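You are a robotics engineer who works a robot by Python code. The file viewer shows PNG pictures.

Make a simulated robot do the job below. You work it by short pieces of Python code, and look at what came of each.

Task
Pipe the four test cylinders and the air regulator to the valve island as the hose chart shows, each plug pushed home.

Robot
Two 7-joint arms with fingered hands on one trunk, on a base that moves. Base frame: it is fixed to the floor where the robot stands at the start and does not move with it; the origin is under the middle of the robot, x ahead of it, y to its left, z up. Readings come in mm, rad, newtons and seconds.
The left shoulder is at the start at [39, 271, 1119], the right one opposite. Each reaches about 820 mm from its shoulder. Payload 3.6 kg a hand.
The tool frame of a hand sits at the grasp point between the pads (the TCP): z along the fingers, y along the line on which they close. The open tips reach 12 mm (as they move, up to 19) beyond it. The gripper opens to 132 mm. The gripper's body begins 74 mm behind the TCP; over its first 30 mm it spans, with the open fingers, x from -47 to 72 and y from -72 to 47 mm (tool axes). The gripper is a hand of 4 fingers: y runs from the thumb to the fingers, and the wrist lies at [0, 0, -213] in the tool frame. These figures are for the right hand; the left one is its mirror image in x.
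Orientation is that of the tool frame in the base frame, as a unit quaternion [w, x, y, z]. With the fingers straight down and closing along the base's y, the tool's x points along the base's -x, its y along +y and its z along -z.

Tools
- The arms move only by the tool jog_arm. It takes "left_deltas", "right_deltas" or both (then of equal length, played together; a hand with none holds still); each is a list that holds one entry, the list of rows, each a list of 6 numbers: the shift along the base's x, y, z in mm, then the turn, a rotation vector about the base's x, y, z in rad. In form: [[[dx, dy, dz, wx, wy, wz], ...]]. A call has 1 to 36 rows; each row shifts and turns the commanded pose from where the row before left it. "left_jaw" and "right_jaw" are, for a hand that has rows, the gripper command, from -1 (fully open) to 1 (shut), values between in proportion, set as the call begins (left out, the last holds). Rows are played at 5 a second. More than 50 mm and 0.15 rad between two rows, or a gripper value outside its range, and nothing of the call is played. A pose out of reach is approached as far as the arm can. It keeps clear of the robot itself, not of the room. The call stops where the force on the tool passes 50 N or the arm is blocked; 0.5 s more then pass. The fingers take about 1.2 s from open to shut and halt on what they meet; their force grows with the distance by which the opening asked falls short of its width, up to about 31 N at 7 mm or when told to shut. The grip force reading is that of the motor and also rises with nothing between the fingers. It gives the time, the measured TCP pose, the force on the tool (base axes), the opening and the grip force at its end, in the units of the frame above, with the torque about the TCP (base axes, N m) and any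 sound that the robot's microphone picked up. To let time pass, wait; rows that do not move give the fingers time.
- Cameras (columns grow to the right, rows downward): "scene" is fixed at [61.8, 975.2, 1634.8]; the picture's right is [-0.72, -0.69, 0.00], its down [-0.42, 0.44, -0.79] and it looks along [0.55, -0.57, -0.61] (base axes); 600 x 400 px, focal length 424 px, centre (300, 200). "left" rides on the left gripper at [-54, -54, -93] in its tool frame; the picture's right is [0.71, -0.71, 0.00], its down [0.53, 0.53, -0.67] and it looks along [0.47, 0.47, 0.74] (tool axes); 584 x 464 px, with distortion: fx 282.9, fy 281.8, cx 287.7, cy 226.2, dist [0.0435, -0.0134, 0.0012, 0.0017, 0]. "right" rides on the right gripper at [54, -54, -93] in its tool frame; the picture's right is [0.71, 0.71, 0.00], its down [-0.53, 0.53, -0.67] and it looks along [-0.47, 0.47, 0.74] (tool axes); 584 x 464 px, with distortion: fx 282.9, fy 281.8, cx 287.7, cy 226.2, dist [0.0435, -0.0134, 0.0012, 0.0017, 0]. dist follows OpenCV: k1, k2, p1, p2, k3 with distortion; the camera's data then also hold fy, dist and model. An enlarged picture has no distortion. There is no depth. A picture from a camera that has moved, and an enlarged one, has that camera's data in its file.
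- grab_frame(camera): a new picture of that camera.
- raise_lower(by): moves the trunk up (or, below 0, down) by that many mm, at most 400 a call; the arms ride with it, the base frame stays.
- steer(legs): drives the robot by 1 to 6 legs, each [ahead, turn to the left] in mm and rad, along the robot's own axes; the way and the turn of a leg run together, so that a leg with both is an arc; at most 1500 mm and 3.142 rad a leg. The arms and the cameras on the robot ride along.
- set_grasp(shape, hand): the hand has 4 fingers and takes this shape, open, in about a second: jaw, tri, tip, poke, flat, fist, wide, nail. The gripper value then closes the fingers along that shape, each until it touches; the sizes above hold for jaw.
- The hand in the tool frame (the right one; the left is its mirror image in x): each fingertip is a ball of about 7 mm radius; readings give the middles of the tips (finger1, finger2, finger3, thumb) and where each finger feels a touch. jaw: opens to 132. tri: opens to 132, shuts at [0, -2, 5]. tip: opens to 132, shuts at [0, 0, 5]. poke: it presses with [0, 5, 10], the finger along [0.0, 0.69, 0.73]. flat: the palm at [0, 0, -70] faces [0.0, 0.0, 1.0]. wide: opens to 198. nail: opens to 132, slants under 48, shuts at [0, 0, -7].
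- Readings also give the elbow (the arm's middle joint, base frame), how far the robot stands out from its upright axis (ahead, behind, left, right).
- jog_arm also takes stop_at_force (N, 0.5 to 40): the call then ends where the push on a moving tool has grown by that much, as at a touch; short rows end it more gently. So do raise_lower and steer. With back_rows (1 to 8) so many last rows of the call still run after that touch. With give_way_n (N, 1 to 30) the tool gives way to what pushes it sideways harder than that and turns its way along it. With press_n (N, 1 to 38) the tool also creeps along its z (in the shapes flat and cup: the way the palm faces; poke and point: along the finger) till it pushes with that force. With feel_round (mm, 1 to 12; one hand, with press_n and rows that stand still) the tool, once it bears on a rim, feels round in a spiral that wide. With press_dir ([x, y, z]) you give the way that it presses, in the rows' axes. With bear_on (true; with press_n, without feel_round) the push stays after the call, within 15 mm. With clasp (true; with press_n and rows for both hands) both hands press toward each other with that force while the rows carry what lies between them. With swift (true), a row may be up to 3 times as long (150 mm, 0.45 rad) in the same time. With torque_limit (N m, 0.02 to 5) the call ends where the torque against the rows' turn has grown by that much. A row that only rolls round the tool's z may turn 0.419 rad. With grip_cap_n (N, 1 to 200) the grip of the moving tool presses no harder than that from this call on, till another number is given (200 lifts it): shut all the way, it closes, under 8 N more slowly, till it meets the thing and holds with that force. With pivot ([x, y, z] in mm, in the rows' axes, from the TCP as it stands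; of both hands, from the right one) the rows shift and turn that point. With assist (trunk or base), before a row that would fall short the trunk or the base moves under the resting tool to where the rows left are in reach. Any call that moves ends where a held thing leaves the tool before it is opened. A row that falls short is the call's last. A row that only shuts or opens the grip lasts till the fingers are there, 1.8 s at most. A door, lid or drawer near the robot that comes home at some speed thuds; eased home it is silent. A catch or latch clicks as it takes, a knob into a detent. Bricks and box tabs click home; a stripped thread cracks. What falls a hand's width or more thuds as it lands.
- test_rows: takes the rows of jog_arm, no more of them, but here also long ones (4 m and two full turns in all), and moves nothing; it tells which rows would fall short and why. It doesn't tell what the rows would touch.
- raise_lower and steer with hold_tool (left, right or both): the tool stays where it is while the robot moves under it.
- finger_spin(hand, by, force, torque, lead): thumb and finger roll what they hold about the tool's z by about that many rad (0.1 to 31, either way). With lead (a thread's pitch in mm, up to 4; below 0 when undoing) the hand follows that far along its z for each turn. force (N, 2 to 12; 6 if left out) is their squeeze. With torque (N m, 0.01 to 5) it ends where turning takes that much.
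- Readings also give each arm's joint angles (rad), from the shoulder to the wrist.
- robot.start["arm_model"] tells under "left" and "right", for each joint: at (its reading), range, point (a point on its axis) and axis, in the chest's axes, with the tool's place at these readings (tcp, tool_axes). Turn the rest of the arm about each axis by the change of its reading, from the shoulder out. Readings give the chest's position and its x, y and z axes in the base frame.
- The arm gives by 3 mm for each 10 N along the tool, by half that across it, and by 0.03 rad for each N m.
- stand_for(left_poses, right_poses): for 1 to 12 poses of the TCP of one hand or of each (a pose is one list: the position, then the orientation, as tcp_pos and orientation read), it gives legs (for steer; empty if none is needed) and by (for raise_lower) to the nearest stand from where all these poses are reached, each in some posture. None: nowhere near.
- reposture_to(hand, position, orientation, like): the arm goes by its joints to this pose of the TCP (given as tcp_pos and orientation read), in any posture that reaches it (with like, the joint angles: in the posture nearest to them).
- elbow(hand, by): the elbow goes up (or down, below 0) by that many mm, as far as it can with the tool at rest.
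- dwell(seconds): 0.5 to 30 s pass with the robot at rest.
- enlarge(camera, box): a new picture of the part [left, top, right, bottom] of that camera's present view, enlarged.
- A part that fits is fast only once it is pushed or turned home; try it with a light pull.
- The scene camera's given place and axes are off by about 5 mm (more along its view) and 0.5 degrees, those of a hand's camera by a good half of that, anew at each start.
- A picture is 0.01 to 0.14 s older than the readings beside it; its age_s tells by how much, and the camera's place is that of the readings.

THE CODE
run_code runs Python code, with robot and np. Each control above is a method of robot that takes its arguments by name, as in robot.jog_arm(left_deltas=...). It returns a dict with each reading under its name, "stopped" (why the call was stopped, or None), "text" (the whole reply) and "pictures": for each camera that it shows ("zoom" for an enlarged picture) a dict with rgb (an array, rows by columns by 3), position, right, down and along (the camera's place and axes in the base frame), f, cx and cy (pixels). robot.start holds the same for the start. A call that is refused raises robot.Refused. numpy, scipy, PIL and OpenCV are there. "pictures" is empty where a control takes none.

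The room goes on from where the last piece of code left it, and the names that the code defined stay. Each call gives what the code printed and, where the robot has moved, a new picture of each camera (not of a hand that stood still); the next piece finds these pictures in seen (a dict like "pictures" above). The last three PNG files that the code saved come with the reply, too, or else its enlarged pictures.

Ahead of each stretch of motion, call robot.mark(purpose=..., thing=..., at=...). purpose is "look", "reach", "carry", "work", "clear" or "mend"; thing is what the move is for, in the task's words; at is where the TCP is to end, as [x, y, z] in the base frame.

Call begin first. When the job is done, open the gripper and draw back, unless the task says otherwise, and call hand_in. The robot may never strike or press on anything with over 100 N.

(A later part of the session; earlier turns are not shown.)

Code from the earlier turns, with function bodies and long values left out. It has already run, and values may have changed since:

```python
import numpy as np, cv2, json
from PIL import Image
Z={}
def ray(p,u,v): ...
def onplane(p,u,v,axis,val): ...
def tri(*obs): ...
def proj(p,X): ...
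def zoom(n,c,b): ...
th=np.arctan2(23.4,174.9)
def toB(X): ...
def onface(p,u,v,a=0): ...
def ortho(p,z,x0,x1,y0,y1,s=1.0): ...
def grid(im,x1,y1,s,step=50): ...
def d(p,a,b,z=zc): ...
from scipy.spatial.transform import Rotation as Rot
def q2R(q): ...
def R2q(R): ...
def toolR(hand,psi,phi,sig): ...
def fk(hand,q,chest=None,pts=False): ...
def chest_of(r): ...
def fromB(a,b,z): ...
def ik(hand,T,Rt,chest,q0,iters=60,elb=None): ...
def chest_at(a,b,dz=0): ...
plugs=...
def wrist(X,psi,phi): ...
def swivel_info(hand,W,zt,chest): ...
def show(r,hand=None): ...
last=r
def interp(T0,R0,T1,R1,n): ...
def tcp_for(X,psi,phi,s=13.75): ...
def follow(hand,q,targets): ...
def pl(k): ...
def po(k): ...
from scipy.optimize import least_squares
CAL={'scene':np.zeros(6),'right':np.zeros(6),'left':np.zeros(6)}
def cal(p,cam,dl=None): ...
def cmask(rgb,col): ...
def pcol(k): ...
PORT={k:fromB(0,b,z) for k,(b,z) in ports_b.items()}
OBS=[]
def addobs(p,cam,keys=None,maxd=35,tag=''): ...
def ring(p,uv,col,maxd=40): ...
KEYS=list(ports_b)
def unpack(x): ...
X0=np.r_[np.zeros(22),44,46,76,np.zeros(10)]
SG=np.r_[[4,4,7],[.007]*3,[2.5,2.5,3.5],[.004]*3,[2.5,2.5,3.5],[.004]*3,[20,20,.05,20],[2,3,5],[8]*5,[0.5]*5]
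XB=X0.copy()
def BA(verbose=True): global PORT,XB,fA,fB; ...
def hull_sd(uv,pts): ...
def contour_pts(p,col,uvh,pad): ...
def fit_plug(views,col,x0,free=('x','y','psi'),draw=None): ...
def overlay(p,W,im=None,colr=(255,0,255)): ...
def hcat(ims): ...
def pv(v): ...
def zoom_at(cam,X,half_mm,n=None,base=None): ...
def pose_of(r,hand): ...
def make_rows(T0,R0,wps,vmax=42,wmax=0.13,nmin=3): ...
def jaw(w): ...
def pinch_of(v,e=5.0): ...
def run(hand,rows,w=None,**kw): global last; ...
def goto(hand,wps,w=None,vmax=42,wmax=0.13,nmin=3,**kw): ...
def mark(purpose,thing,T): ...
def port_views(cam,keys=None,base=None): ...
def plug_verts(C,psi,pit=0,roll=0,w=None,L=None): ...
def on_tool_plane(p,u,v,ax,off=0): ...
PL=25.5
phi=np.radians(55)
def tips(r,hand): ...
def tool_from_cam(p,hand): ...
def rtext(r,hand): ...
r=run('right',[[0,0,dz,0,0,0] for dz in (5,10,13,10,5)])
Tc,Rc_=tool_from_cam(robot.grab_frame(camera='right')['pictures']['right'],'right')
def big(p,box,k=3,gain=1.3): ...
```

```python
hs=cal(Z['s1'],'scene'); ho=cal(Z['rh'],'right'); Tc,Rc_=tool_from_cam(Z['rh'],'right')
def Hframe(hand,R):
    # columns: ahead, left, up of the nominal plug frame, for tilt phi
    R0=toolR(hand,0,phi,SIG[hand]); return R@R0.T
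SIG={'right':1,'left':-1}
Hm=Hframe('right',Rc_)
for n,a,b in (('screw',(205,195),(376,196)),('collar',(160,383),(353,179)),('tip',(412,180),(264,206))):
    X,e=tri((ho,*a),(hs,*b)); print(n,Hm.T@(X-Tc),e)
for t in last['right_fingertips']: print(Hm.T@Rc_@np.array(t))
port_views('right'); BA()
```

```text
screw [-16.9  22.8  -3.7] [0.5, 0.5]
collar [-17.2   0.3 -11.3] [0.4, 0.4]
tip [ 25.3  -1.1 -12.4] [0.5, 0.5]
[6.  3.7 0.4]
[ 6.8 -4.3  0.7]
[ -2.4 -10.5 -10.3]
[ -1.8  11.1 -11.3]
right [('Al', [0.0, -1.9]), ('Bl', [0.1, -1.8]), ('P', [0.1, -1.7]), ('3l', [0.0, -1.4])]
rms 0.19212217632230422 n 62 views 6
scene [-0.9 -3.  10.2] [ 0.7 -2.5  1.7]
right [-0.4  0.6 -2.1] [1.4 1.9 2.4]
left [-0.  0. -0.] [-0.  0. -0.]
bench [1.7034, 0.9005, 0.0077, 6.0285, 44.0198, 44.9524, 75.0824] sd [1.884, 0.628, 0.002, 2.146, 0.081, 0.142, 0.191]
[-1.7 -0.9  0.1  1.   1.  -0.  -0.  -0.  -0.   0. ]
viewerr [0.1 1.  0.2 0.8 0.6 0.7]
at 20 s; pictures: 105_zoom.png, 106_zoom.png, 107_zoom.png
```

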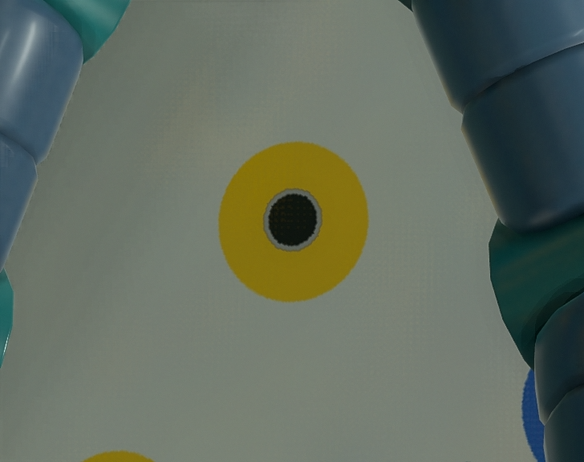

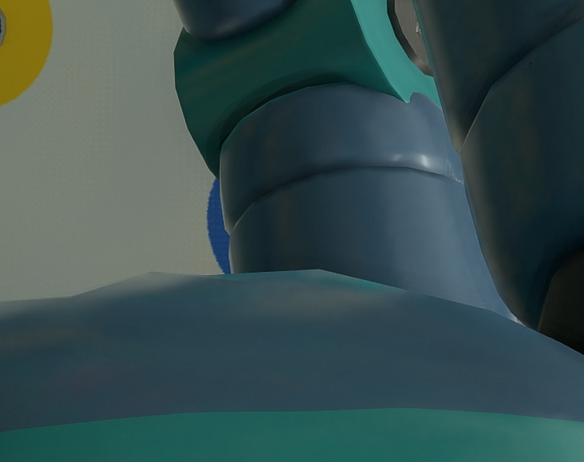

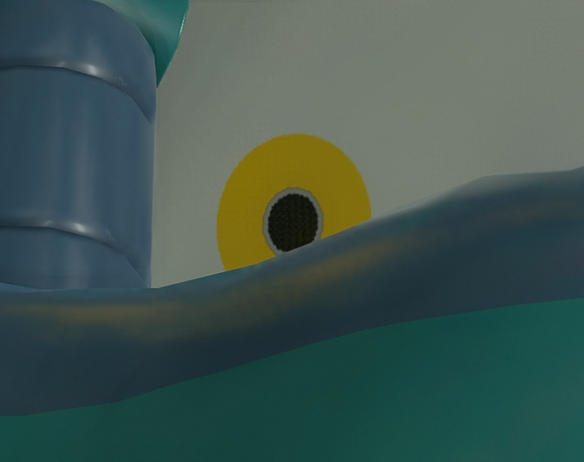

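```python
def psi_face(): return float(np.arctan2(fA[1],fA[0]))
def tool_est(hand,p=None):
    p=p or robot.grab_frame(camera=hand)['pictures'][hand]
    Tc,Rc=tool_from_cam(p,hand); T,R=pose_of(last,hand)
    return (T+Tc)/2,Rot.from_rotvec(Rot.from_matrix(Rc@R.T).as_rotvec()/2).as_matrix()@R
tipH=np.array([25.8,-1.1,-12.4]); yawH=np.radians(-1.9); pitH=np.radians(-1.5)
def target_pose(hand,port,gap,tipH,yawH=0,pitH=0):
    # hand frame turned so that the plug's axis is along the port's
    A=Rot.from_rotvec([0,0,psi_face()]).as_matrix()@(Rot.from_rotvec([0,0,yawH])*Rot.from_rotvec([0,-pitH,0])).inv().as_matrix()
    return PORT[port]-gap*fA-A@tipH, A@toolR(hand,0,phi,SIG[hand])
Tg,Rg=target_pose('right','2l',12,tipH,yawH,pitH)
rows=make_rows(*pose_of(last,'right'),[(Tg,Rg)],wmax=0.11); print(len(rows),Tg,robot.test_rows(right_deltas=[rows])['text'])
r=run('right',rows); rtext(r,'right')
port_views('right')
Image.fromarray(hcat([zoom_at('scene',Tg+[10,0,-10],25,'s1')['rgb'],zoom('rh','right',[235,125,345,225])['rgb']])).save('o3.png')
```

```text
11 [696.3 362.8 922.7] every row is in reach
right fingertips at the last pose, as now bent (base frame): [[703.0, 369.0, 923.0], [704.0, 361.0, 923.0], [697.0, 353.0, 911.0], [693.0, 375.0, 910.0]]
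time_s: 22.4
right_tcp_pos: [695.8, 363.9, 922.8]
right_orientation: [0.144, 0.781, 0.406, 0.453]
right_wrist_force: [-0.1, -0.3, -0.5]
right_torque: [0.0, 0.0, 0.01]
right_grip_width: 13.7
right_finger_force: 6.7
right_shape: jaw
right_fingertips: [[5.3, 0.0, 4.7], [0.1, 6.2, 5.2], [-14.4, 0.5, 3.9], [0.6, -15.1, 5.0]]
right_touch: [-, -, [-13.3, -2.8, 4.9], [-2.2, -13.0, 4.8]]
right_joint angles: [1.223, 0.532, -1.031, 1.696, 0.337, -1.426, 2.054]
right_elbow: [458.7, 52.7, 1003.9]
right joints allow a turn about the tool's z of: [1.745, -6.283]
right [('1l', [-0.4, -0.2]), ('1u', [-0.2, -0.1]), ('4l', [-0.6, -0.3]), ('Cl', [-1.0, -0.8])]
at 22 s; pictures: scene, right, o3.png
```

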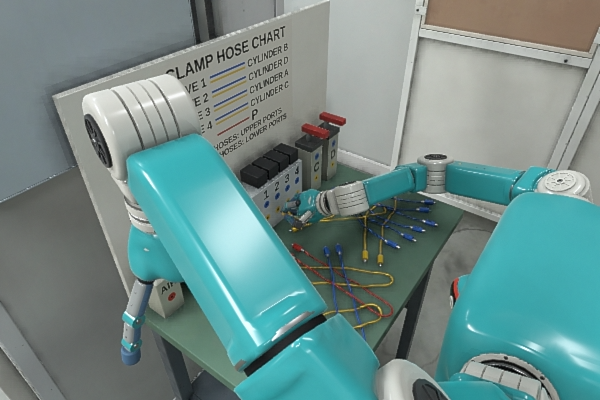

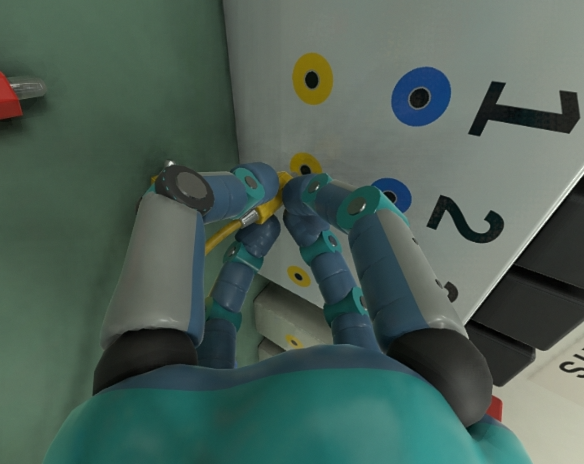

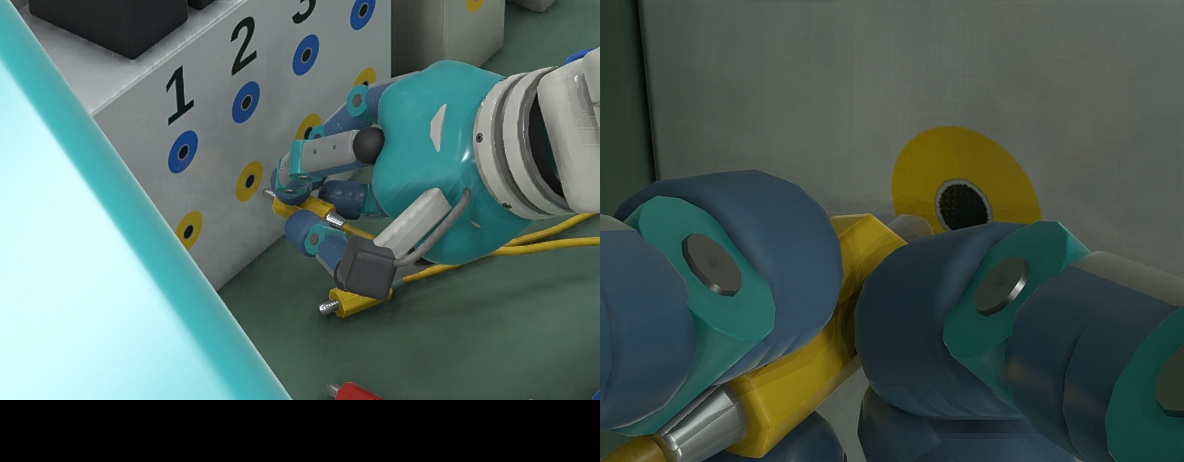

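```python
VSIG=np.array([.7,.7,.7,.0015,.0015,.0015])
def BA(verbose=True):
    global XB,PORT,fA,fB
    from scipy.sparse import lil_matrix
    views={}
    for cam,p,k,uv in OBS:
        if cam!='scene': views.setdefault((cam,)+tuple(np.round(p['position'],1)),len(views))
    nv=len(views); o_=[];R_=[];xy_=[];vi_=[];ci_=[];ki_=[]
    for cam,p,k,uv in OBS:
        q=cal(p,cam,np.zeros(6)); R_.append(np.stack([q['right'],q['down'],q['along']],1)); o_.append(p['position'])
        xy_.append([(uv[0]-p['cx'])/p['f'],(uv[1]-p['cy'])/p['f']]); vi_.append(views.get((cam,)+tuple(np.round(p['position'],1)),nv)); ci_.append(['scene','right','left'].index(cam)); ki_.append(KEYS.index(k))
    o_,R_,xy_,vi_,ci_,ki_=map(np.array,(o_,R_,xy_,vi_,ci_,ki_))
    def res(x):
        _,P,_,_=unpack(x[:35]); P=np.array([P[k] for k in KEYS]); v=x[35:].reshape(-1,6)
        dl=x[:18].reshape(3,6)[ci_]+np.vstack([v,np.zeros(6)])[vi_]
        c=Rot.from_rotvec(dl[:,3:]).inv().apply(np.einsum('nji,nj->ni',R_,P[ki_]-o_)-dl[:,:3])
        return np.r_[((c[:,:2]-xy_*c[:,2:])/(0.08+c[:,2:]*0.00015)).ravel(),(x[:35]-X0)/SG,(v/VSIG).ravel()]
    s=least_squares(res,np.r_[XB,np.zeros(6*nv)],loss='soft_l1',f_scale=2,x_scale=np.r_[SG,np.tile(VSIG,nv)],max_nfev=12)
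    XB=s.x[:35]; cals,PORT,fA,fB=unpack(XB); CAL.update(cals)
    if verbose:
        sd=np.sqrt(np.diag(np.linalg.inv(s.jac.T@s.jac)))
        print('rms',round(np.sqrt(np.mean(s.fun[:2*len(OBS)]**2)),2),'n',len(OBS),'views',nv)
        for i,c in enumerate(CAL): print(c,CAL[c][:3],CAL[c][3:]*1000,'sd',sd[6*i:6*i+3])
        print('bench',np.round(XB[18:25],4).tolist(),'sd',np.round(sd[18:25],3).tolist()); print(XB[25:35])
        print('viewerr rms',np.sqrt(np.mean((s.x[35:].reshape(-1,6)*[1,1,1,1e3,1e3,1e3])**2,0)))
BA()
def refine(p,cam):
    # view correction (camera frame) from the rings seen from this very place
    ob=[(q,k,uv) for c,q,k,uv in OBS if c==cam and np.allclose(q['position'],p['position'],atol=0.06)]
    if not ob: return np.zeros(6),0
    def res(x):
        out=[]
        for q,k,uv in ob:
            qc=cal(q,cam,CAL[cam]+x); dep=(PORT[k]-qc['position'])@qc['along']
            out.append((proj(qc,PORT[k])[0]-uv)/q['f']*dep/(0.08+dep*0.00015))
        return np.r_[np.concatenate(out),x/VSIG]
    s=least_squares(res,np.zeros(6),x_scale=VSIG,loss='soft_l1',f_scale=2); return s.x,len(ob)
def located(p,hand):
    x,n=refine(p,hand); pc=cal(p,hand,CAL[hand]+x)
    # tool pose that goes with this camera pose
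    Tc,Rc=tool_from_cam(cal(p,hand,x),hand); return pc,Tc,Rc,n
def circle(C,d_,r_,n=24):
    a=np.cross(d_,[0,0,1.]);a/=np.linalg.norm(a);b=np.cross(d_,a);t=np.linspace(0,2*np.pi,n,endpoint=False); return C+r_*(np.outer(np.cos(t),a)+np.outer(np.sin(t),b))
NL=9.5
def parts(tip,d_):
    fr=tip-d_*NL; re=fr-d_*PL
    return [np.vstack([circle(tip,d_,1.7),circle(tip-d_*1.6,d_,2.6),circle(fr,d_,2.6)]),np.vstack([circle(fr,d_,6.65),circle(re,d_,6.65)]),np.vstack([circle(re,d_,4.0),circle(re-d_*8,d_,2.8)])]
def dirH(yaw,pit): return np.array([np.cos(yaw)*np.cos(pit),np.sin(yaw)*np.cos(pit),np.sin(pit)])
def draw_plug(pc,tip,d_,im=None,colr=(255,0,255)):
    im=np.clip(pc['rgb']*1.3,0,255).astype(np.uint8) if im is None else im
    for W in parts(tip,d_): overlay(pc,W,im,colr)
    return im
pc,Tc,Rc_,n=located(Z['rh'],'right'); Hm=Hframe('right',Rc_); tip=Tc+Hm@tipH; d_=Hm@dirH(yawH,pitH)
def relport(X,port): X=X-PORT[port]; return np.array([X@fA,X@fB,X[2]])
print(n,Tc,relport(tip,'2l'))
im=draw_plug(pc,tip,d_); overlay(pc,circle(PORT['2l'],fA,3.8),im,(0,255,255)); overlay(pc,circle(PORT['2l'],fA,9.5),im,(0,255,255))
sc=cal(Z['s1'],'scene'); im2=draw_plug(sc,tip,d_); overlay(sc,circle(PORT['2l'],fA,3.8),im2,(0,255,255))
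Image.fromarray(cv2.resize(im,None,fx=2,fy=2,interpolation=cv2.INTER_CUBIC)).save('o1.png')
Image.fromarray(hcat([big(dict(rgb=im2),(225,150,365,250),5,1),big(Z['s1'],(225,150,365,250),5)])).save('o2.png')
```

```text
rms 0.32 n 66 views 7
scene [ 0.8 -3.5 10.5] [ 0.1 -4.  -0.1] sd [2.1 1.9 2.4]
right [-0.5  0.5 -2.2] [1.6 3.2 1.1] sd [1.  0.6 1.2]
left [-0. -0. -0.] [ 0.  0. -0.] sd [2.5 2.5 3.5]
bench [1.4032, 1.2656, 0.0098, 5.9568, 44.0134, 44.9739, 75.0833] sd [0.851, 0.531, 0.002, 1.312, 0.074, 0.101, 0.151]
[-1.9 -1.  -0.   1.3  1.3  0.  -0.  -0.  -0.   0. ]
viewerr rms [0.1 0.4 0.2 0.9 0.5 0.7]
4 [697.2 362.9 923.5] [-10.7  -0.3   1. ]
at 22 s; pictures: o1.png, o2.png
```

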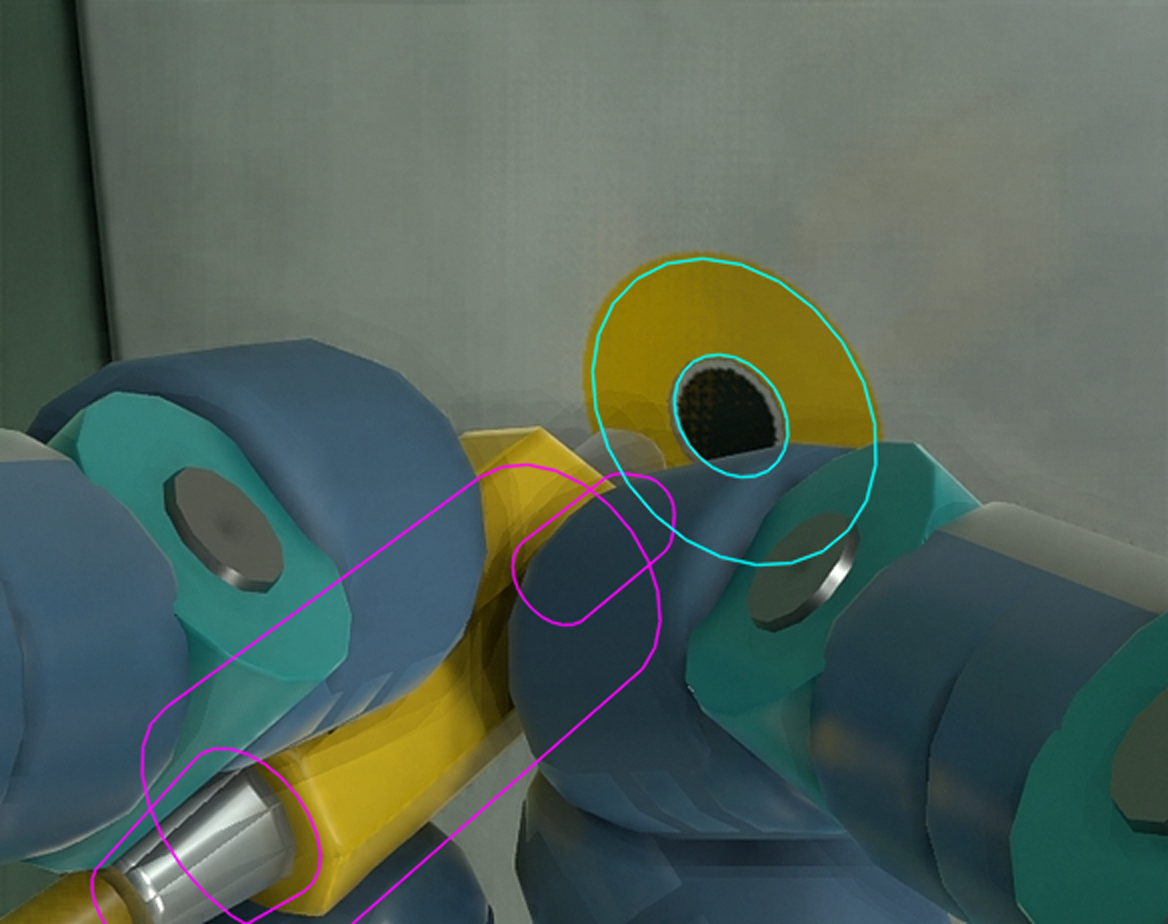

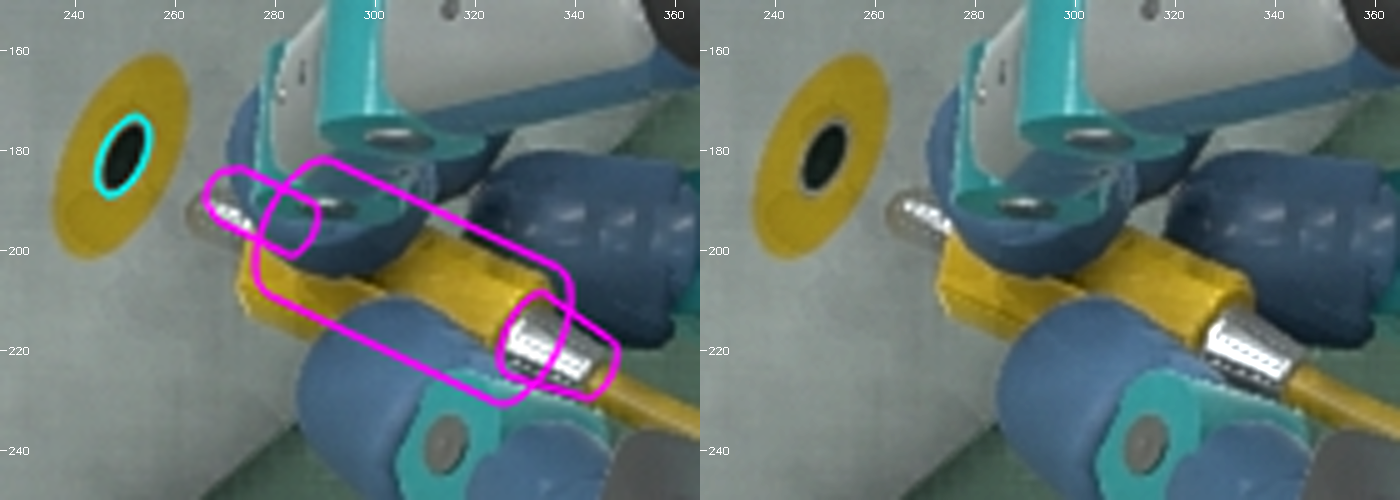

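```python
def finger_chain(t):
    t=np.array(t,float); r_=np.hypot(t[0],t[1]); e=np.array([t[0],t[1],0])/max(r_,1e-6)
    ax=np.argmax(np.abs(e)); e=np.zeros(3); e[ax]=np.sign(t[ax])
    rd=np.interp(r_,[5,15,22.5,72],[17.5,25,30.5,68]); zd=np.interp(r_,[5,15,22.5,72],[-8,-10,-11,-10]); rp=np.interp(r_,[5,15,22.5,72],[37,43.5,47,59]); 
    z=np.array([0,0,1.]); return [e*r_+z*t[2],e*rd+z*zd,e*rp+z*-34,e*35+z*-73]
def occl_mask(pc,Tc,Rc,ftips,which=(0,3),rad=9.4):
    m=np.zeros(pc['rgb'].shape[:2],np.uint8); sph=np.array([[np.cos(a)*np.cos(b),np.sin(a)*np.cos(b),np.sin(b)] for a in np.linspace(0,6.28,16) for b in np.linspace(-1.5,1.5,9)])
    for i in which:
        c=finger_chain(ftips[i]); c[0]=c[0]+(c[1]-c[0])/np.linalg.norm(c[1]-c[0])*1.5
        for a,b in zip(c[:-1],c[1:]):
            W=Tc+np.vstack([a+sph*rad,b+sph*rad])@Rc.T; W=W[(W-pc['position'])@pc['along']>5]
            if len(W)>3: cv2.fillConvexPoly(m,cv2.convexHull(np.clip(proj(pc,W),-3000,3000).astype(np.int32)),1)
    return m
def pmask(rgb,col):
    hsv=cv2.cvtColor(cv2.GaussianBlur(np.ascontiguousarray(rgb),(3,3),0),cv2.COLOR_RGB2HSV); H,S_,V=[hsv[...,i].astype(int) for i in range(3)]
    if col=='y': return (H>15)&(H<34)&(S_>95)&(V>35)
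    if col=='b': return (H>103)&(H<120)&(S_>150)&(V>25)
    return ((H<9)|(H>170))&(S_>95)&(V>30)
def edge_pts(pc,col,W,pad,occ):
    m=pmask(pc['rgb'],col).astype(np.uint8); m=cv2.morphologyEx(m,cv2.MORPH_CLOSE,np.ones((5,5),np.uint8))
    uvh=proj(pc,W); n,lab=cv2.connectedComponents(m); hm=np.zeros(m.shape,np.uint8); cv2.fillConvexPoly(hm,cv2.convexHull(uvh.astype(np.int32)),1)
    cnt=np.bincount(lab[hm>0],minlength=n); cnt[0]=0; mm=np.isin(lab,np.where(cnt>0.03*hm.sum())[0])
    cs,_=cv2.findContours(cv2.resize(mm.astype(np.uint8),None,fx=2,fy=2,interpolation=cv2.INTER_NEAREST),cv2.RETR_EXTERNAL,cv2.CHAIN_APPROX_NONE)
    if not cs: return np.zeros((0,2))
    pts=(np.vstack([c[:,0] for c in cs]).astype(float)+0.5)/2; ii=pts.astype(int); H,Wd=m.shape
    ok=(np.abs(hull_sd(uvh,pts))<pad)&(occ[ii[:,1],ii[:,0]]==0)&(ii[:,0]>1)&(ii[:,1]>1)&(ii[:,0]<Wd-2)&(ii[:,1]<H-2)
    return pts[ok][::3]
def metal_mask(pc,C,d_,grow=0.8):
    m=np.zeros(pc['rgb'].shape[:2],np.uint8); re=C-d_*PL/2; fr=C+d_*PL/2
    Ws=[np.vstack([circle(re,d_,4+grow),circle(re-d_*8,d_,2.8+grow),circle(re-d_*25,d_,2.5+grow)])] 
    if (C-pc['position'])@d_<0: Ws.append(np.vstack([circle(fr,d_,2.7+grow),circle(fr+d_*NL,d_,2.7+grow)]))
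    for W in Ws: cv2.fillConvexPoly(m,cv2.convexHull(proj(pc,W).astype(np.int32)),1)
    return m
def inhand(hand,col,z=None,draw='o1.png',x0=None,port=None):
    z=z or robot.enlarge(camera=hand,box=[215,135,335,240] if hand=='right' else [241,135,361,240])['pictures']['zoom']
    pc,Tc,Rc,n=located(z,hand); Hm=Hframe(hand,Rc); ft=np.array(last[hand+'_fingertips']); fH=ft@Rc.T@Hm; mid=(fH[2]+fH[3])/2
    occ0=occl_mask(pc,Tc,Rc,ft); sc=pc['f']/np.linalg.norm(Tc-pc['position'])
    def model(x):
        dH=dirH(x[3],x[4]); pin=mid+np.array([0,x[1],x[2]]); C=pin+dH*(PL/2-x[0]); V,_=plug_verts(C,x[3],x[4],x[5]); return Tc+V@Hm.T,Tc+Hm@C,Hm@dH,C,dH
    best=None; xs=np.array([6.,0,0,0,0,0]) if x0 is None else np.array(x0); pr=np.array([6.,0,0,0,0,0]); sg=np.array([4,0.35,1.5,0.06,0.1,10])
    x=xs.copy()
    for pad,fs in ((4,1.0),(2,0.4),(1.0,0.2)):
        W,C,d_,_,_=model(x); occ=occ0|metal_mask(pc,C,d_); pts=edge_pts(pc,col,W,pad*sc,occ)
        def res(x): 
            e=hull_sd(proj(pc,model(x)[0]),pts)/sc/fs; return np.r_[np.sign(e)*np.sqrt(np.log1p(e*e))*np.sqrt(60/len(pts)),(x-pr)/sg]
        ss=[least_squares(res,np.r_[x[:5],ro],x_scale=[1,1,1,.05,.05,.1]) for ro in ((0.01,0.26,-0.26) if pad<4 else (0.01,))]
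        s=min(ss,key=lambda s:s.cost); x=s.x
    W,C,d_,CH,dH=model(x); tH=CH+dH*(PL/2+NL); tip=Tc+Hm@tH
    med=np.median(np.abs(hull_sd(proj(pc,W),pts)/sc))
    print('inhand e %.1f lat %.1f up %.1f yaw %.1f pit %.1f roll %.0f'%(*x[:3],*np.degrees(x[3:])),'tipH',tH,'n',len(pts),'med %.2f'%med,'rings',n,'mid',mid)
    if draw:
        im=np.clip(pc['rgb']*1.4,0,255).astype(np.uint8); overlay(pc,W,im); P_=parts(tip,d_); overlay(pc,P_[0],im); overlay(pc,P_[2],im)
        for q_ in pts.astype(int): im[q_[1],q_[0]]=(0,255,0)
        if draw=='dbg':
            cs,_=cv2.findContours(occ0,cv2.RETR_EXTERNAL,cv2.CHAIN_APPROX_NONE); cv2.drawContours(im,cs,-1,(255,255,255),1); draw='o1.png'; im=cv2.resize(im,None,fx=2,fy=2,interpolation=cv2.INTER_CUBIC)
        elif port: overlay(pc,circle(PORT[port],fA,3.8),im,(0,255,255))
        Image.fromarray(im).save(draw)
    return dict(x=x,tipH=tH,yaw=x[3],pit=x[4],tip=tip,d=d_,Tc=Tc,Rc=Rc,med=med,n=len(pts))
ih=inhand('right','y',draw='dbg'); print(relport(ih['tip'],'2l'))
im2=draw_plug(sc_:=cal(Z['s1'],'scene'),ih['tip'],ih['d']); Image.fromarray(big(dict(rgb=im2),(225,150,365,250),5,1)).save('o2.png')
```

```text
inhand e 6.3 lat 0.1 up -2.4 yaw 1.7 pit -0.3 roll -21 tipH [ 26.5   1.3 -13.3] n 157 med 0.04 rings 4 mid [ -2.1   0.3 -10.8]
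[-10.    2.1   0.1]
at 22 s; pictures: o1.png, o2.png
```

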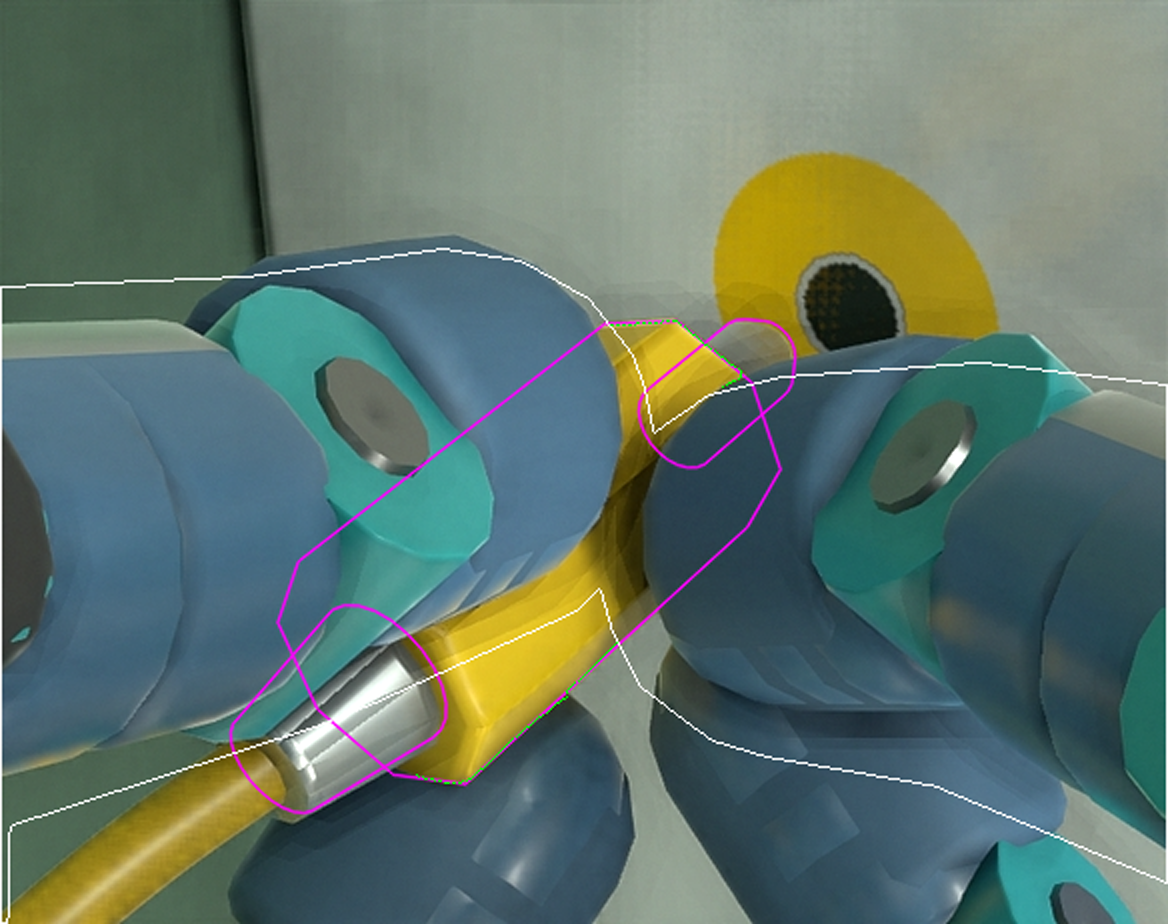

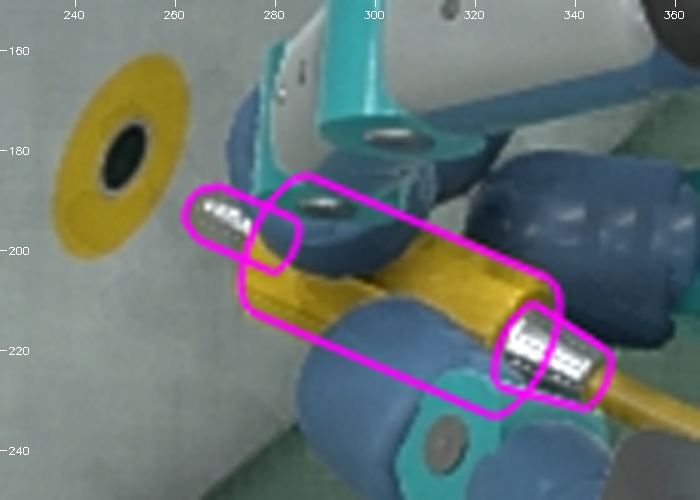

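```python
def delta_to(hand,ih,port,gap,rot=True):
    if rot: Tg,Rg=target_pose(hand,port,gap,ih['tipH'],ih['yaw'],ih['pit'])
    else: Rg=ih['Rc']; Tg=ih['Tc']+(PORT[port]-gap*fA-ih['tip'])
    return np.r_[Tg-ih['Tc'],Rot.from_matrix(Rg@ih['Rc'].T).as_rotvec()]
def split(d6,fr): return [[float(x*f) for x in d6] for f in fr]
d6=delta_to('right',ih,'2l',2.5); print(d6[:3],d6[3:]*1000)
mark('work','push the yellow plug into valve 2 lower port',ih['Tc']+d6[:3]+12*fA)
r=run('right',split(d6,[.4,.4,.2])); rtext(r,'right')
port_views('right',keys=['1l','1u','4l','Cl','P','2u'])
ih=inhand('right','y',port='2l',x0=ih['x']); print(relport(ih['tip'],'2l'))
```

```text
[7.7 0.7 0.6] [ -2.5  24.9 -62.3]
time_s: 23.6
right_tcp_pos: [704.9, 364.3, 924.0]
right_orientation: [0.153, 0.797, 0.385, 0.439]
right_wrist_force: [-0.2, -0.3, 0.2]
right_torque: [0.01, 0.03, 0.0]
right_grip_width: 13.7
right_finger_force: 6.6
right_shape: jaw
right_fingertips: [[5.3, 0.0, 4.7], [0.1, 6.2, 5.2], [-14.4, 0.5, 3.9], [0.6, -15.1, 5.0]]
right_touch: [-, -, [-12.5, -2.9, 5.7], [-2.7, -13.1, 5.4]]
right_joint angles: [1.244, 0.494, -1.021, 1.628, 0.344, -1.461, 2.066]
right_elbow: [461.5, 66.3, 1005.6]
right joints allow a turn about the tool's z of: [1.745, -5.411]
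right [('1l', [0.5, -0.0]), ('1u', [0.7, -0.1]), ('4l', [0.6, 0.3]), ('Cl', [0.7, 0.6])]
inhand e 5.9 lat 0.4 up -1.7 yaw 9.6 pit 6.2 roll -9 tipH [26.4  5.5 -9.3] n 171 med 0.17 rings 4 mid [ -2.1   0.3 -10.8]
[-1.5  4.3  4. ]
at 24 s; pictures: scene, right, o1.png
```

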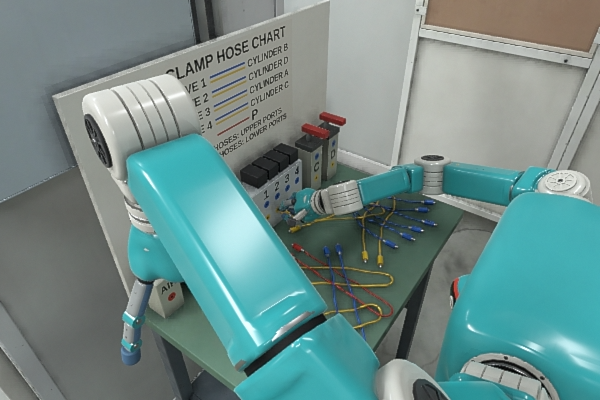

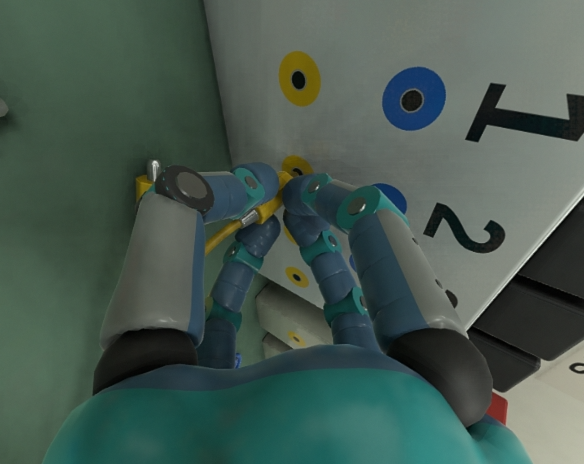

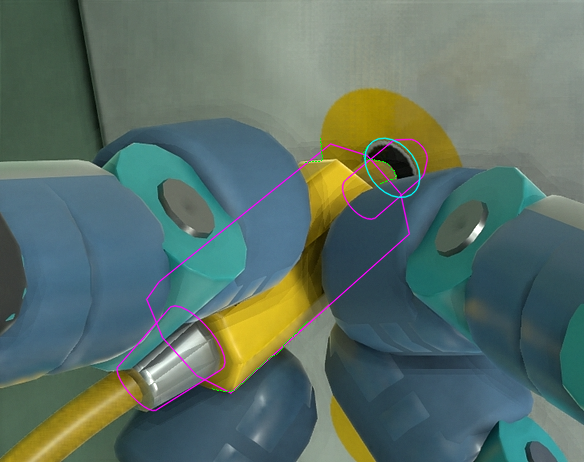

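```python
def relocate(hand,ih,z=None):
    z=z or robot.enlarge(camera=hand,box=[215,135,335,240] if hand=='right' else [241,135,361,240])['pictures']['zoom']
    pc,Tc,Rc,n=located(z,hand); Hm=Hframe(hand,Rc); o=dict(ih); o.update(Tc=Tc,Rc=Rc,tip=Tc+Hm@ih['tipH'],d=Hm@dirH(ih['yaw'],ih['pit']),pc=pc); return o
ih=relocate('right',dict(tipH=np.array([26.5,1.3,-13.3]),yaw=np.radians(1.7),pit=np.radians(-0.3))); e=relport(ih['tip'],'2l'); print(e)
corr=-e[1]*fB-np.array([0,0,e[2]])
rows=[list(corr+fA*0.5)+[0,0,0]]+[list(fA*1.0)+[0,0,0]]*13
rows=[[float(x) for x in r_] for r_ in rows]
T_before=pose_of(last,'right')[0]
r=run('right',rows,stop_at_force=5); rtext(r,'right')
port_views('right',keys=['1l','1u','4l','Cl','P','2u']); ih=relocate('right',ih); print(relport(ih['tip'],'2l'))
Image.fromarray(hcat([draw_plug(ih['pc'],ih['tip'],ih['d']),big(zoom_at('scene',ih['tip']-20*fA,25,'s1'),(220,140,380,250),4)])).save('o1.png')
```

```text
[-1.5  0.1  0. ]
time_s: 26.2
right_tcp_pos: [711.5, 365.0, 922.7]
right_orientation: [0.153, 0.797, 0.385, 0.439]
right_wrist_force: [-0.8, 0.0, 0.2]
right_torque: [-0.03, 0.02, 0.03]
right_grip_width: 15.1
right_finger_force: 15.1
right_shape: jaw
right_fingertips: [[5.9, -0.4, 3.9], [0.3, 5.6, 4.2], [-14.4, 0.5, 3.9], [0.6, -13.8, 4.0]]
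right_touch: [-, -, [-12.2, -2.8, 5.9], [-3.4, -12.8, 3.8]]
right_joint angles: [1.244, 0.489, -1.018, 1.604, 0.342, -1.443, 2.056]
right_elbow: [462.7, 70.0, 1005.1]
right joints allow a turn about the tool's z of: [1.745, -5.411]
stopped in row 11 (right hand): the force on the tool changed by as much as was asked; the commanded pose now lies on the row's line, as far along as the tool got
right [('1l', [-0.2, -0.4]), ('1u', [0.1, -0.5]), ('4l', [-0.2, -0.1])]
[ 4.  -0.1 -1.2]
at 26 s; pictures: scene, right, o1.png
```

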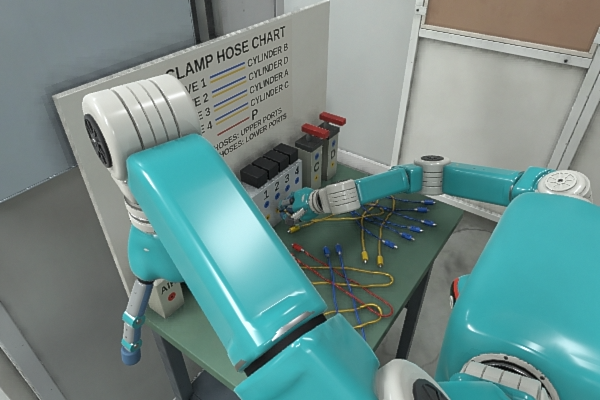

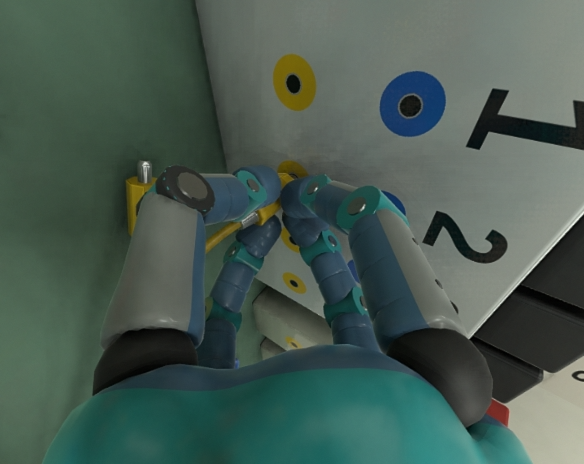

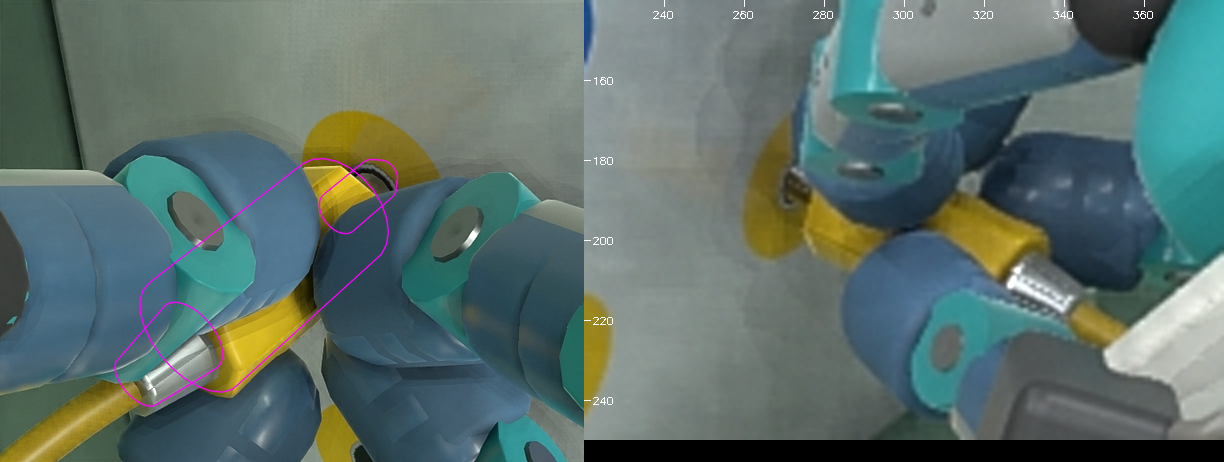

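```python
rows=[[float(x) for x in list(fA*1.0+np.array([0,0,0.05]))+[0,0,0]]]*14
r=run('right',rows,stop_at_force=16); rtext(r,'right'); print([k for k in r if 'sound' in k])
port_views('right',keys=['1l','1u','4l','Cl','P','2u']); ih=relocate('right',ih); print(relport(ih['tip'],'2l'))
Image.fromarray(hcat([draw_plug(ih['pc'],ih['tip'],ih['d']),big(zoom_at('scene',ih['tip']-20*fA,25,'s1'),(220,140,380,250),4)])).save('o1.png')
```

```text
time_s: 29.2
right_tcp_pos: [720.4, 365.2, 925.5]
right_orientation: [0.152, 0.798, 0.387, 0.437]
right_wrist_force: [-12.4, -2.7, -0.8]
right_torque: [-0.04, 0.19, -0.02]
right_grip_width: 15.6
right_finger_force: 15.5
right_shape: jaw
right_fingertips: [[3.9, -1.0, 2.8], [0.0, 6.3, 4.5], [-14.4, 0.5, 3.9], [-0.2, -13.2, 2.3]]
right_touch: [-, -, [-13.8, -4.2, 8.3], [-4.2, -12.0, 6.1]]
right_joint angles: [1.257, 0.476, -1.009, 1.552, 0.36, -1.415, 2.03]
right_elbow: [460.6, 72.5, 1008.1]
right joints allow a turn about the tool's z of: [1.745, -5.411]
heard: snap
[]
right [('1l', [1.0, 0.1]), ('1u', [1.4, 0.0]), ('4l', [1.2, 0.5])]
[13.   0.1  0.7]
at 29 s; pictures: scene, right, o1.png
```

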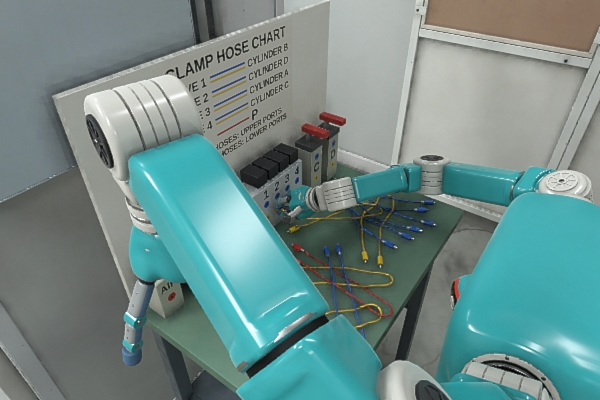

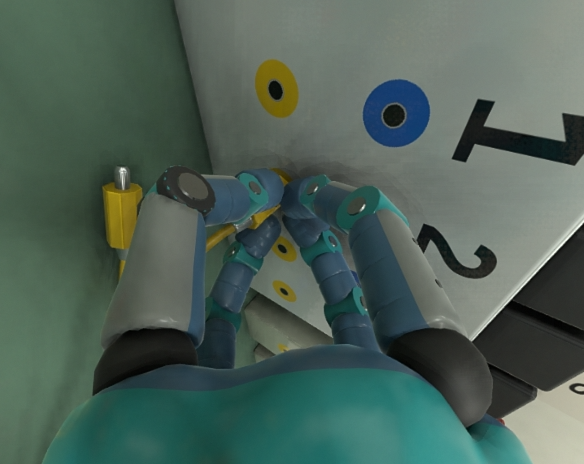

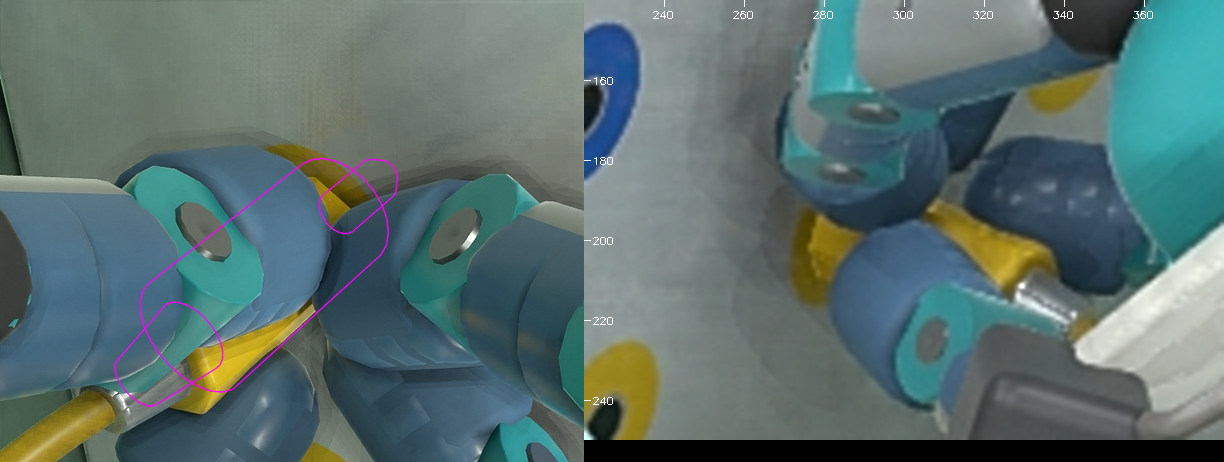

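```python
def rowsv(vecs): return [[float(x) for x in list(v_)+[0,0,0]] for v_ in vecs]
r=run('right',rowsv([-fA*2.5,-fA*2.5,-fA*1.5,-fA*1.0,-fA*0.7,fA*0,fA*0])); rtext(r,'right')
port_views('right',keys=['1l','1u','4l','Cl','P','2u']); ih=relocate('right',ih); print(relport(ih['tip'],'2l'))
Image.fromarray(hcat([draw_plug(ih['pc'],PORT['2l']+fA*NL,fA),big(zoom_at('scene',ih['tip']-20*fA,25,'s1'),(220,140,380,250),4)])).save('o1.png')
```

```text
time_s: 30.7
right_tcp_pos: [719.0, 364.6, 925.9]
right_orientation: [0.153, 0.797, 0.384, 0.441]
right_wrist_force: [1.4, 2.0, -0.6]
right_mean force: [1.94, 2.15, -0.57]
right_torque: [0.05, -0.02, -0.01]
right_grip_width: 15.5
right_finger_force: 15.1
right_shape: jaw
right_fingertips: [[3.9, -1.0, 2.8], [0.0, 6.3, 4.5], [-14.4, 0.5, 3.9], [-0.2, -13.2, 2.3]]
right_touch: [-, -, [-13.1, -3.8, 7.4], [-3.8, -13.3, 7.2]]
right_joint angles: [1.25, 0.482, -1.007, 1.571, 0.342, -1.424, 2.039]
right_elbow: [462.5, 70.2, 1004.8]
right joints allow a turn about the tool's z of: [1.745, -5.411]
right [('1l', [0.0, -0.1]), ('1u', [-0.2, -0.3]), ('4l', [0.0, -0.7])]
[12.5 -0.7  1.3]
at 31 s; pictures: scene, o1.png
```

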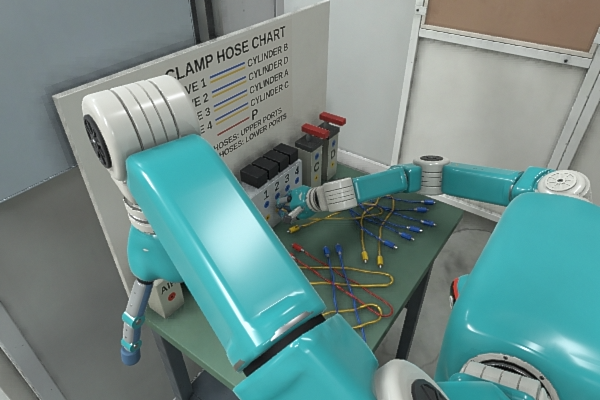

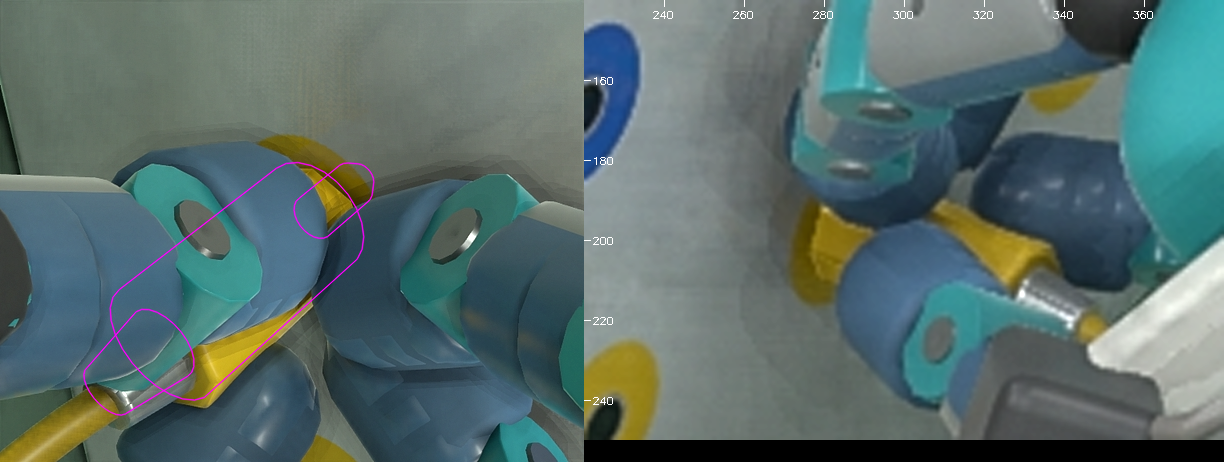

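```python
r=run('right',rowsv([fA*0,-fA*1.2,-fA*1.5,-fA*1.5,-fA*1.3]),grip_cap_n=3,stop_at_force=6); rtext(r,'right')
port_views('right',keys=['1l','1u','4l','Cl','P','2u']); ih=relocate('right',ih); print(relport(ih['tip'],'2l'))
Image.fromarray(hcat([draw_plug(ih['pc'],PORT['2l']+fA*NL,fA),big(zoom_at('scene',ih['tip']-20*fA,25,'s1'),(220,140,380,250),4)])).save('o1.png')
```

```text
time_s: 32.2
right_tcp_pos: [714.0, 364.1, 926.1]
right_orientation: [0.155, 0.797, 0.382, 0.442]
right_wrist_force: [3.1, -0.1, 1.9]
right_torque: [0.0, -0.03, -0.03]
right_grip_width: 13.1
right_finger_force: 3.1
right_shape: jaw
right_fingertips: [[6.0, -0.3, 4.7], [-0.3, 7.8, 4.5], [-13.4, 0.4, 3.7], [-0.6, -13.6, 4.4]]
right_touch: [-, -, [-12.6, -3.9, 9.6], [-4.0, -12.5, 6.7]]
right_joint angles: [1.243, 0.483, -1.007, 1.599, 0.337, -1.445, 2.047]
right_elbow: [458.3, 68.5, 1002.2]
right joints allow a turn about the tool's z of: [1.745, -5.411]
right [('1l', [0.3, 0.2]), ('1u', [0.7, 0.1]), ('4l', [0.5, 0.8])]
[ 6.3 -0.8  1.4]
at 32 s; pictures: scene, right, o1.png
```

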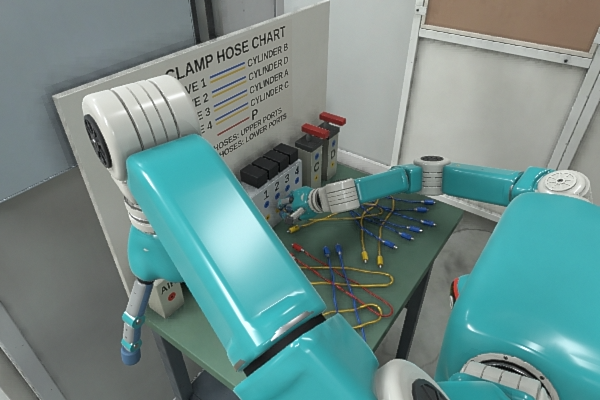

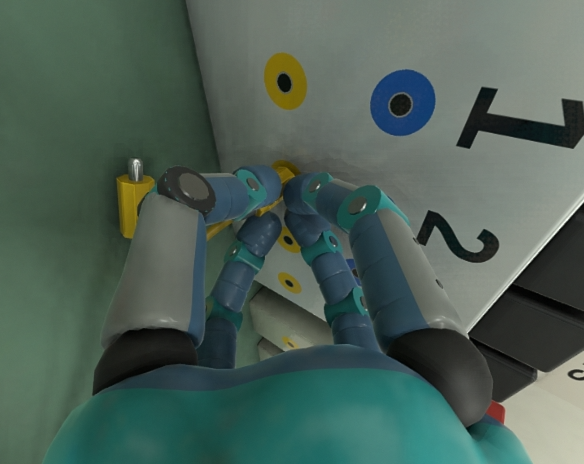

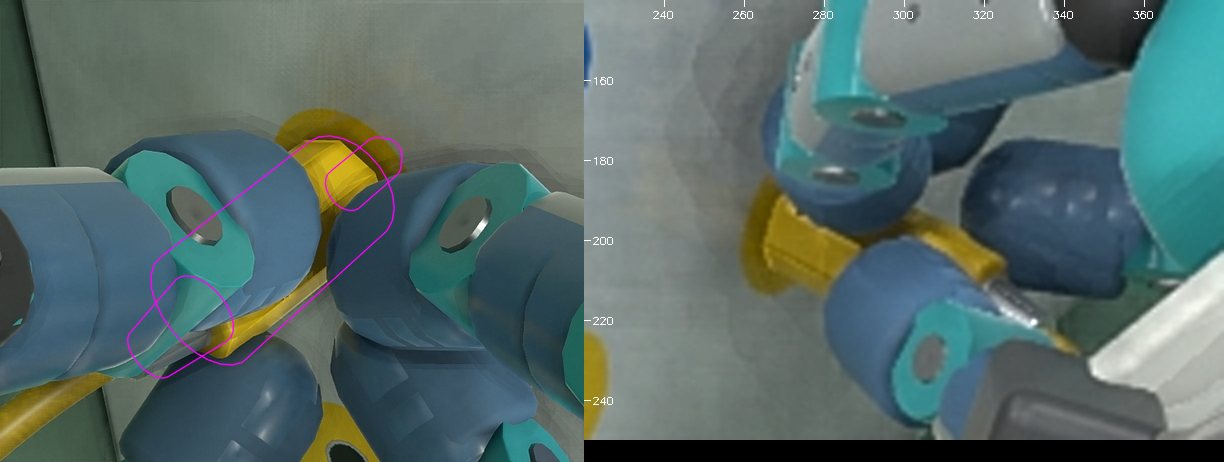

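```python
DONE={'2l':'Y3b'}
def scene_fit(k,col,draw=None,x0=None):
    v0=x0 or dict(x=plugs[k][0],y=plugs[k][1],psi=np.radians(plugs[k][2]))
    z=cal(zoom_at('scene',[v0['x'],v0['y'],867],30),'scene'); return fit_plug([z],col,dict(v0,z=ZP),free=('x','y','psi'),draw=draw)
ZP=867.6
v=scene_fit('Y3a','y','o2.png',dict(x=670,y=331,psi=np.radians(71))); print(pv(v))
def hover_pose(hand,v,h=62,e=4.0): return tcp_for(pinch_of(v,e)+[0,0,h],v['psi'],phi,s=13.7),toolR(hand,v['psi'],phi,SIG[hand])
T,R=pose_of(last,'right'); Th,Rh=hover_pose('right',v,66)
mark('clear','yellow plug in valve 2 lower port',T-5*fA+[0,0,22])
r=run('right',rowsv([-fA*0.5,-fA*2+[0,0,6],-fA*3+[0,0,14]]),w=29,grip_cap_n=15); show(r,'right')
mark('reach','other plug of the yellow hose',Th-[0,0,66])
r=goto('right',[(Th,Rh)]); show(r,'right')
```

```text
{'z': 867.6, 'pit': 0.0, 'w': 12.7, 'L': 25.5, 'roll': 0.0, 'x': 674.39, 'y': 321.3, 'psi': 67.95, 'med': 0.59}
stopped: None t 33.8
right tcp [705.2, 365.0, 944.1] B [-27.3   1.8  84.1] F [0.7, -0.2, 0.0] w 29.0 gf 0.2 q [1.262, 0.492, -0.981, 1.635, 0.363, -1.492, 2.032] elb [464.1, 68.4, 1008.2]
   tips [[19.7, -0.4, 5.0], [-0.2, 21.6, 5.1], [-22.0, -0.2, 5.8], [1.1, -21.1, 5.3]] []
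stopped: None t 36.2
right tcp [673.8, 317.3, 947.8] B [-64.7 -41.3  87.8] F [0.0, 0.3, 0.0] w 29.0 gf 0.2 q [1.154, 0.956, -0.923, 1.641, 1.621, -0.754, 0.524] elb [426.1, -68.5, 1044.1]
   tips [[19.7, -0.4, 5.0], [-0.2, 21.6, 5.1], [-22.0, -0.2, 5.8], [1.1, -21.1, 5.3]] []
at 36 s; pictures: scene, right, o2.png
```

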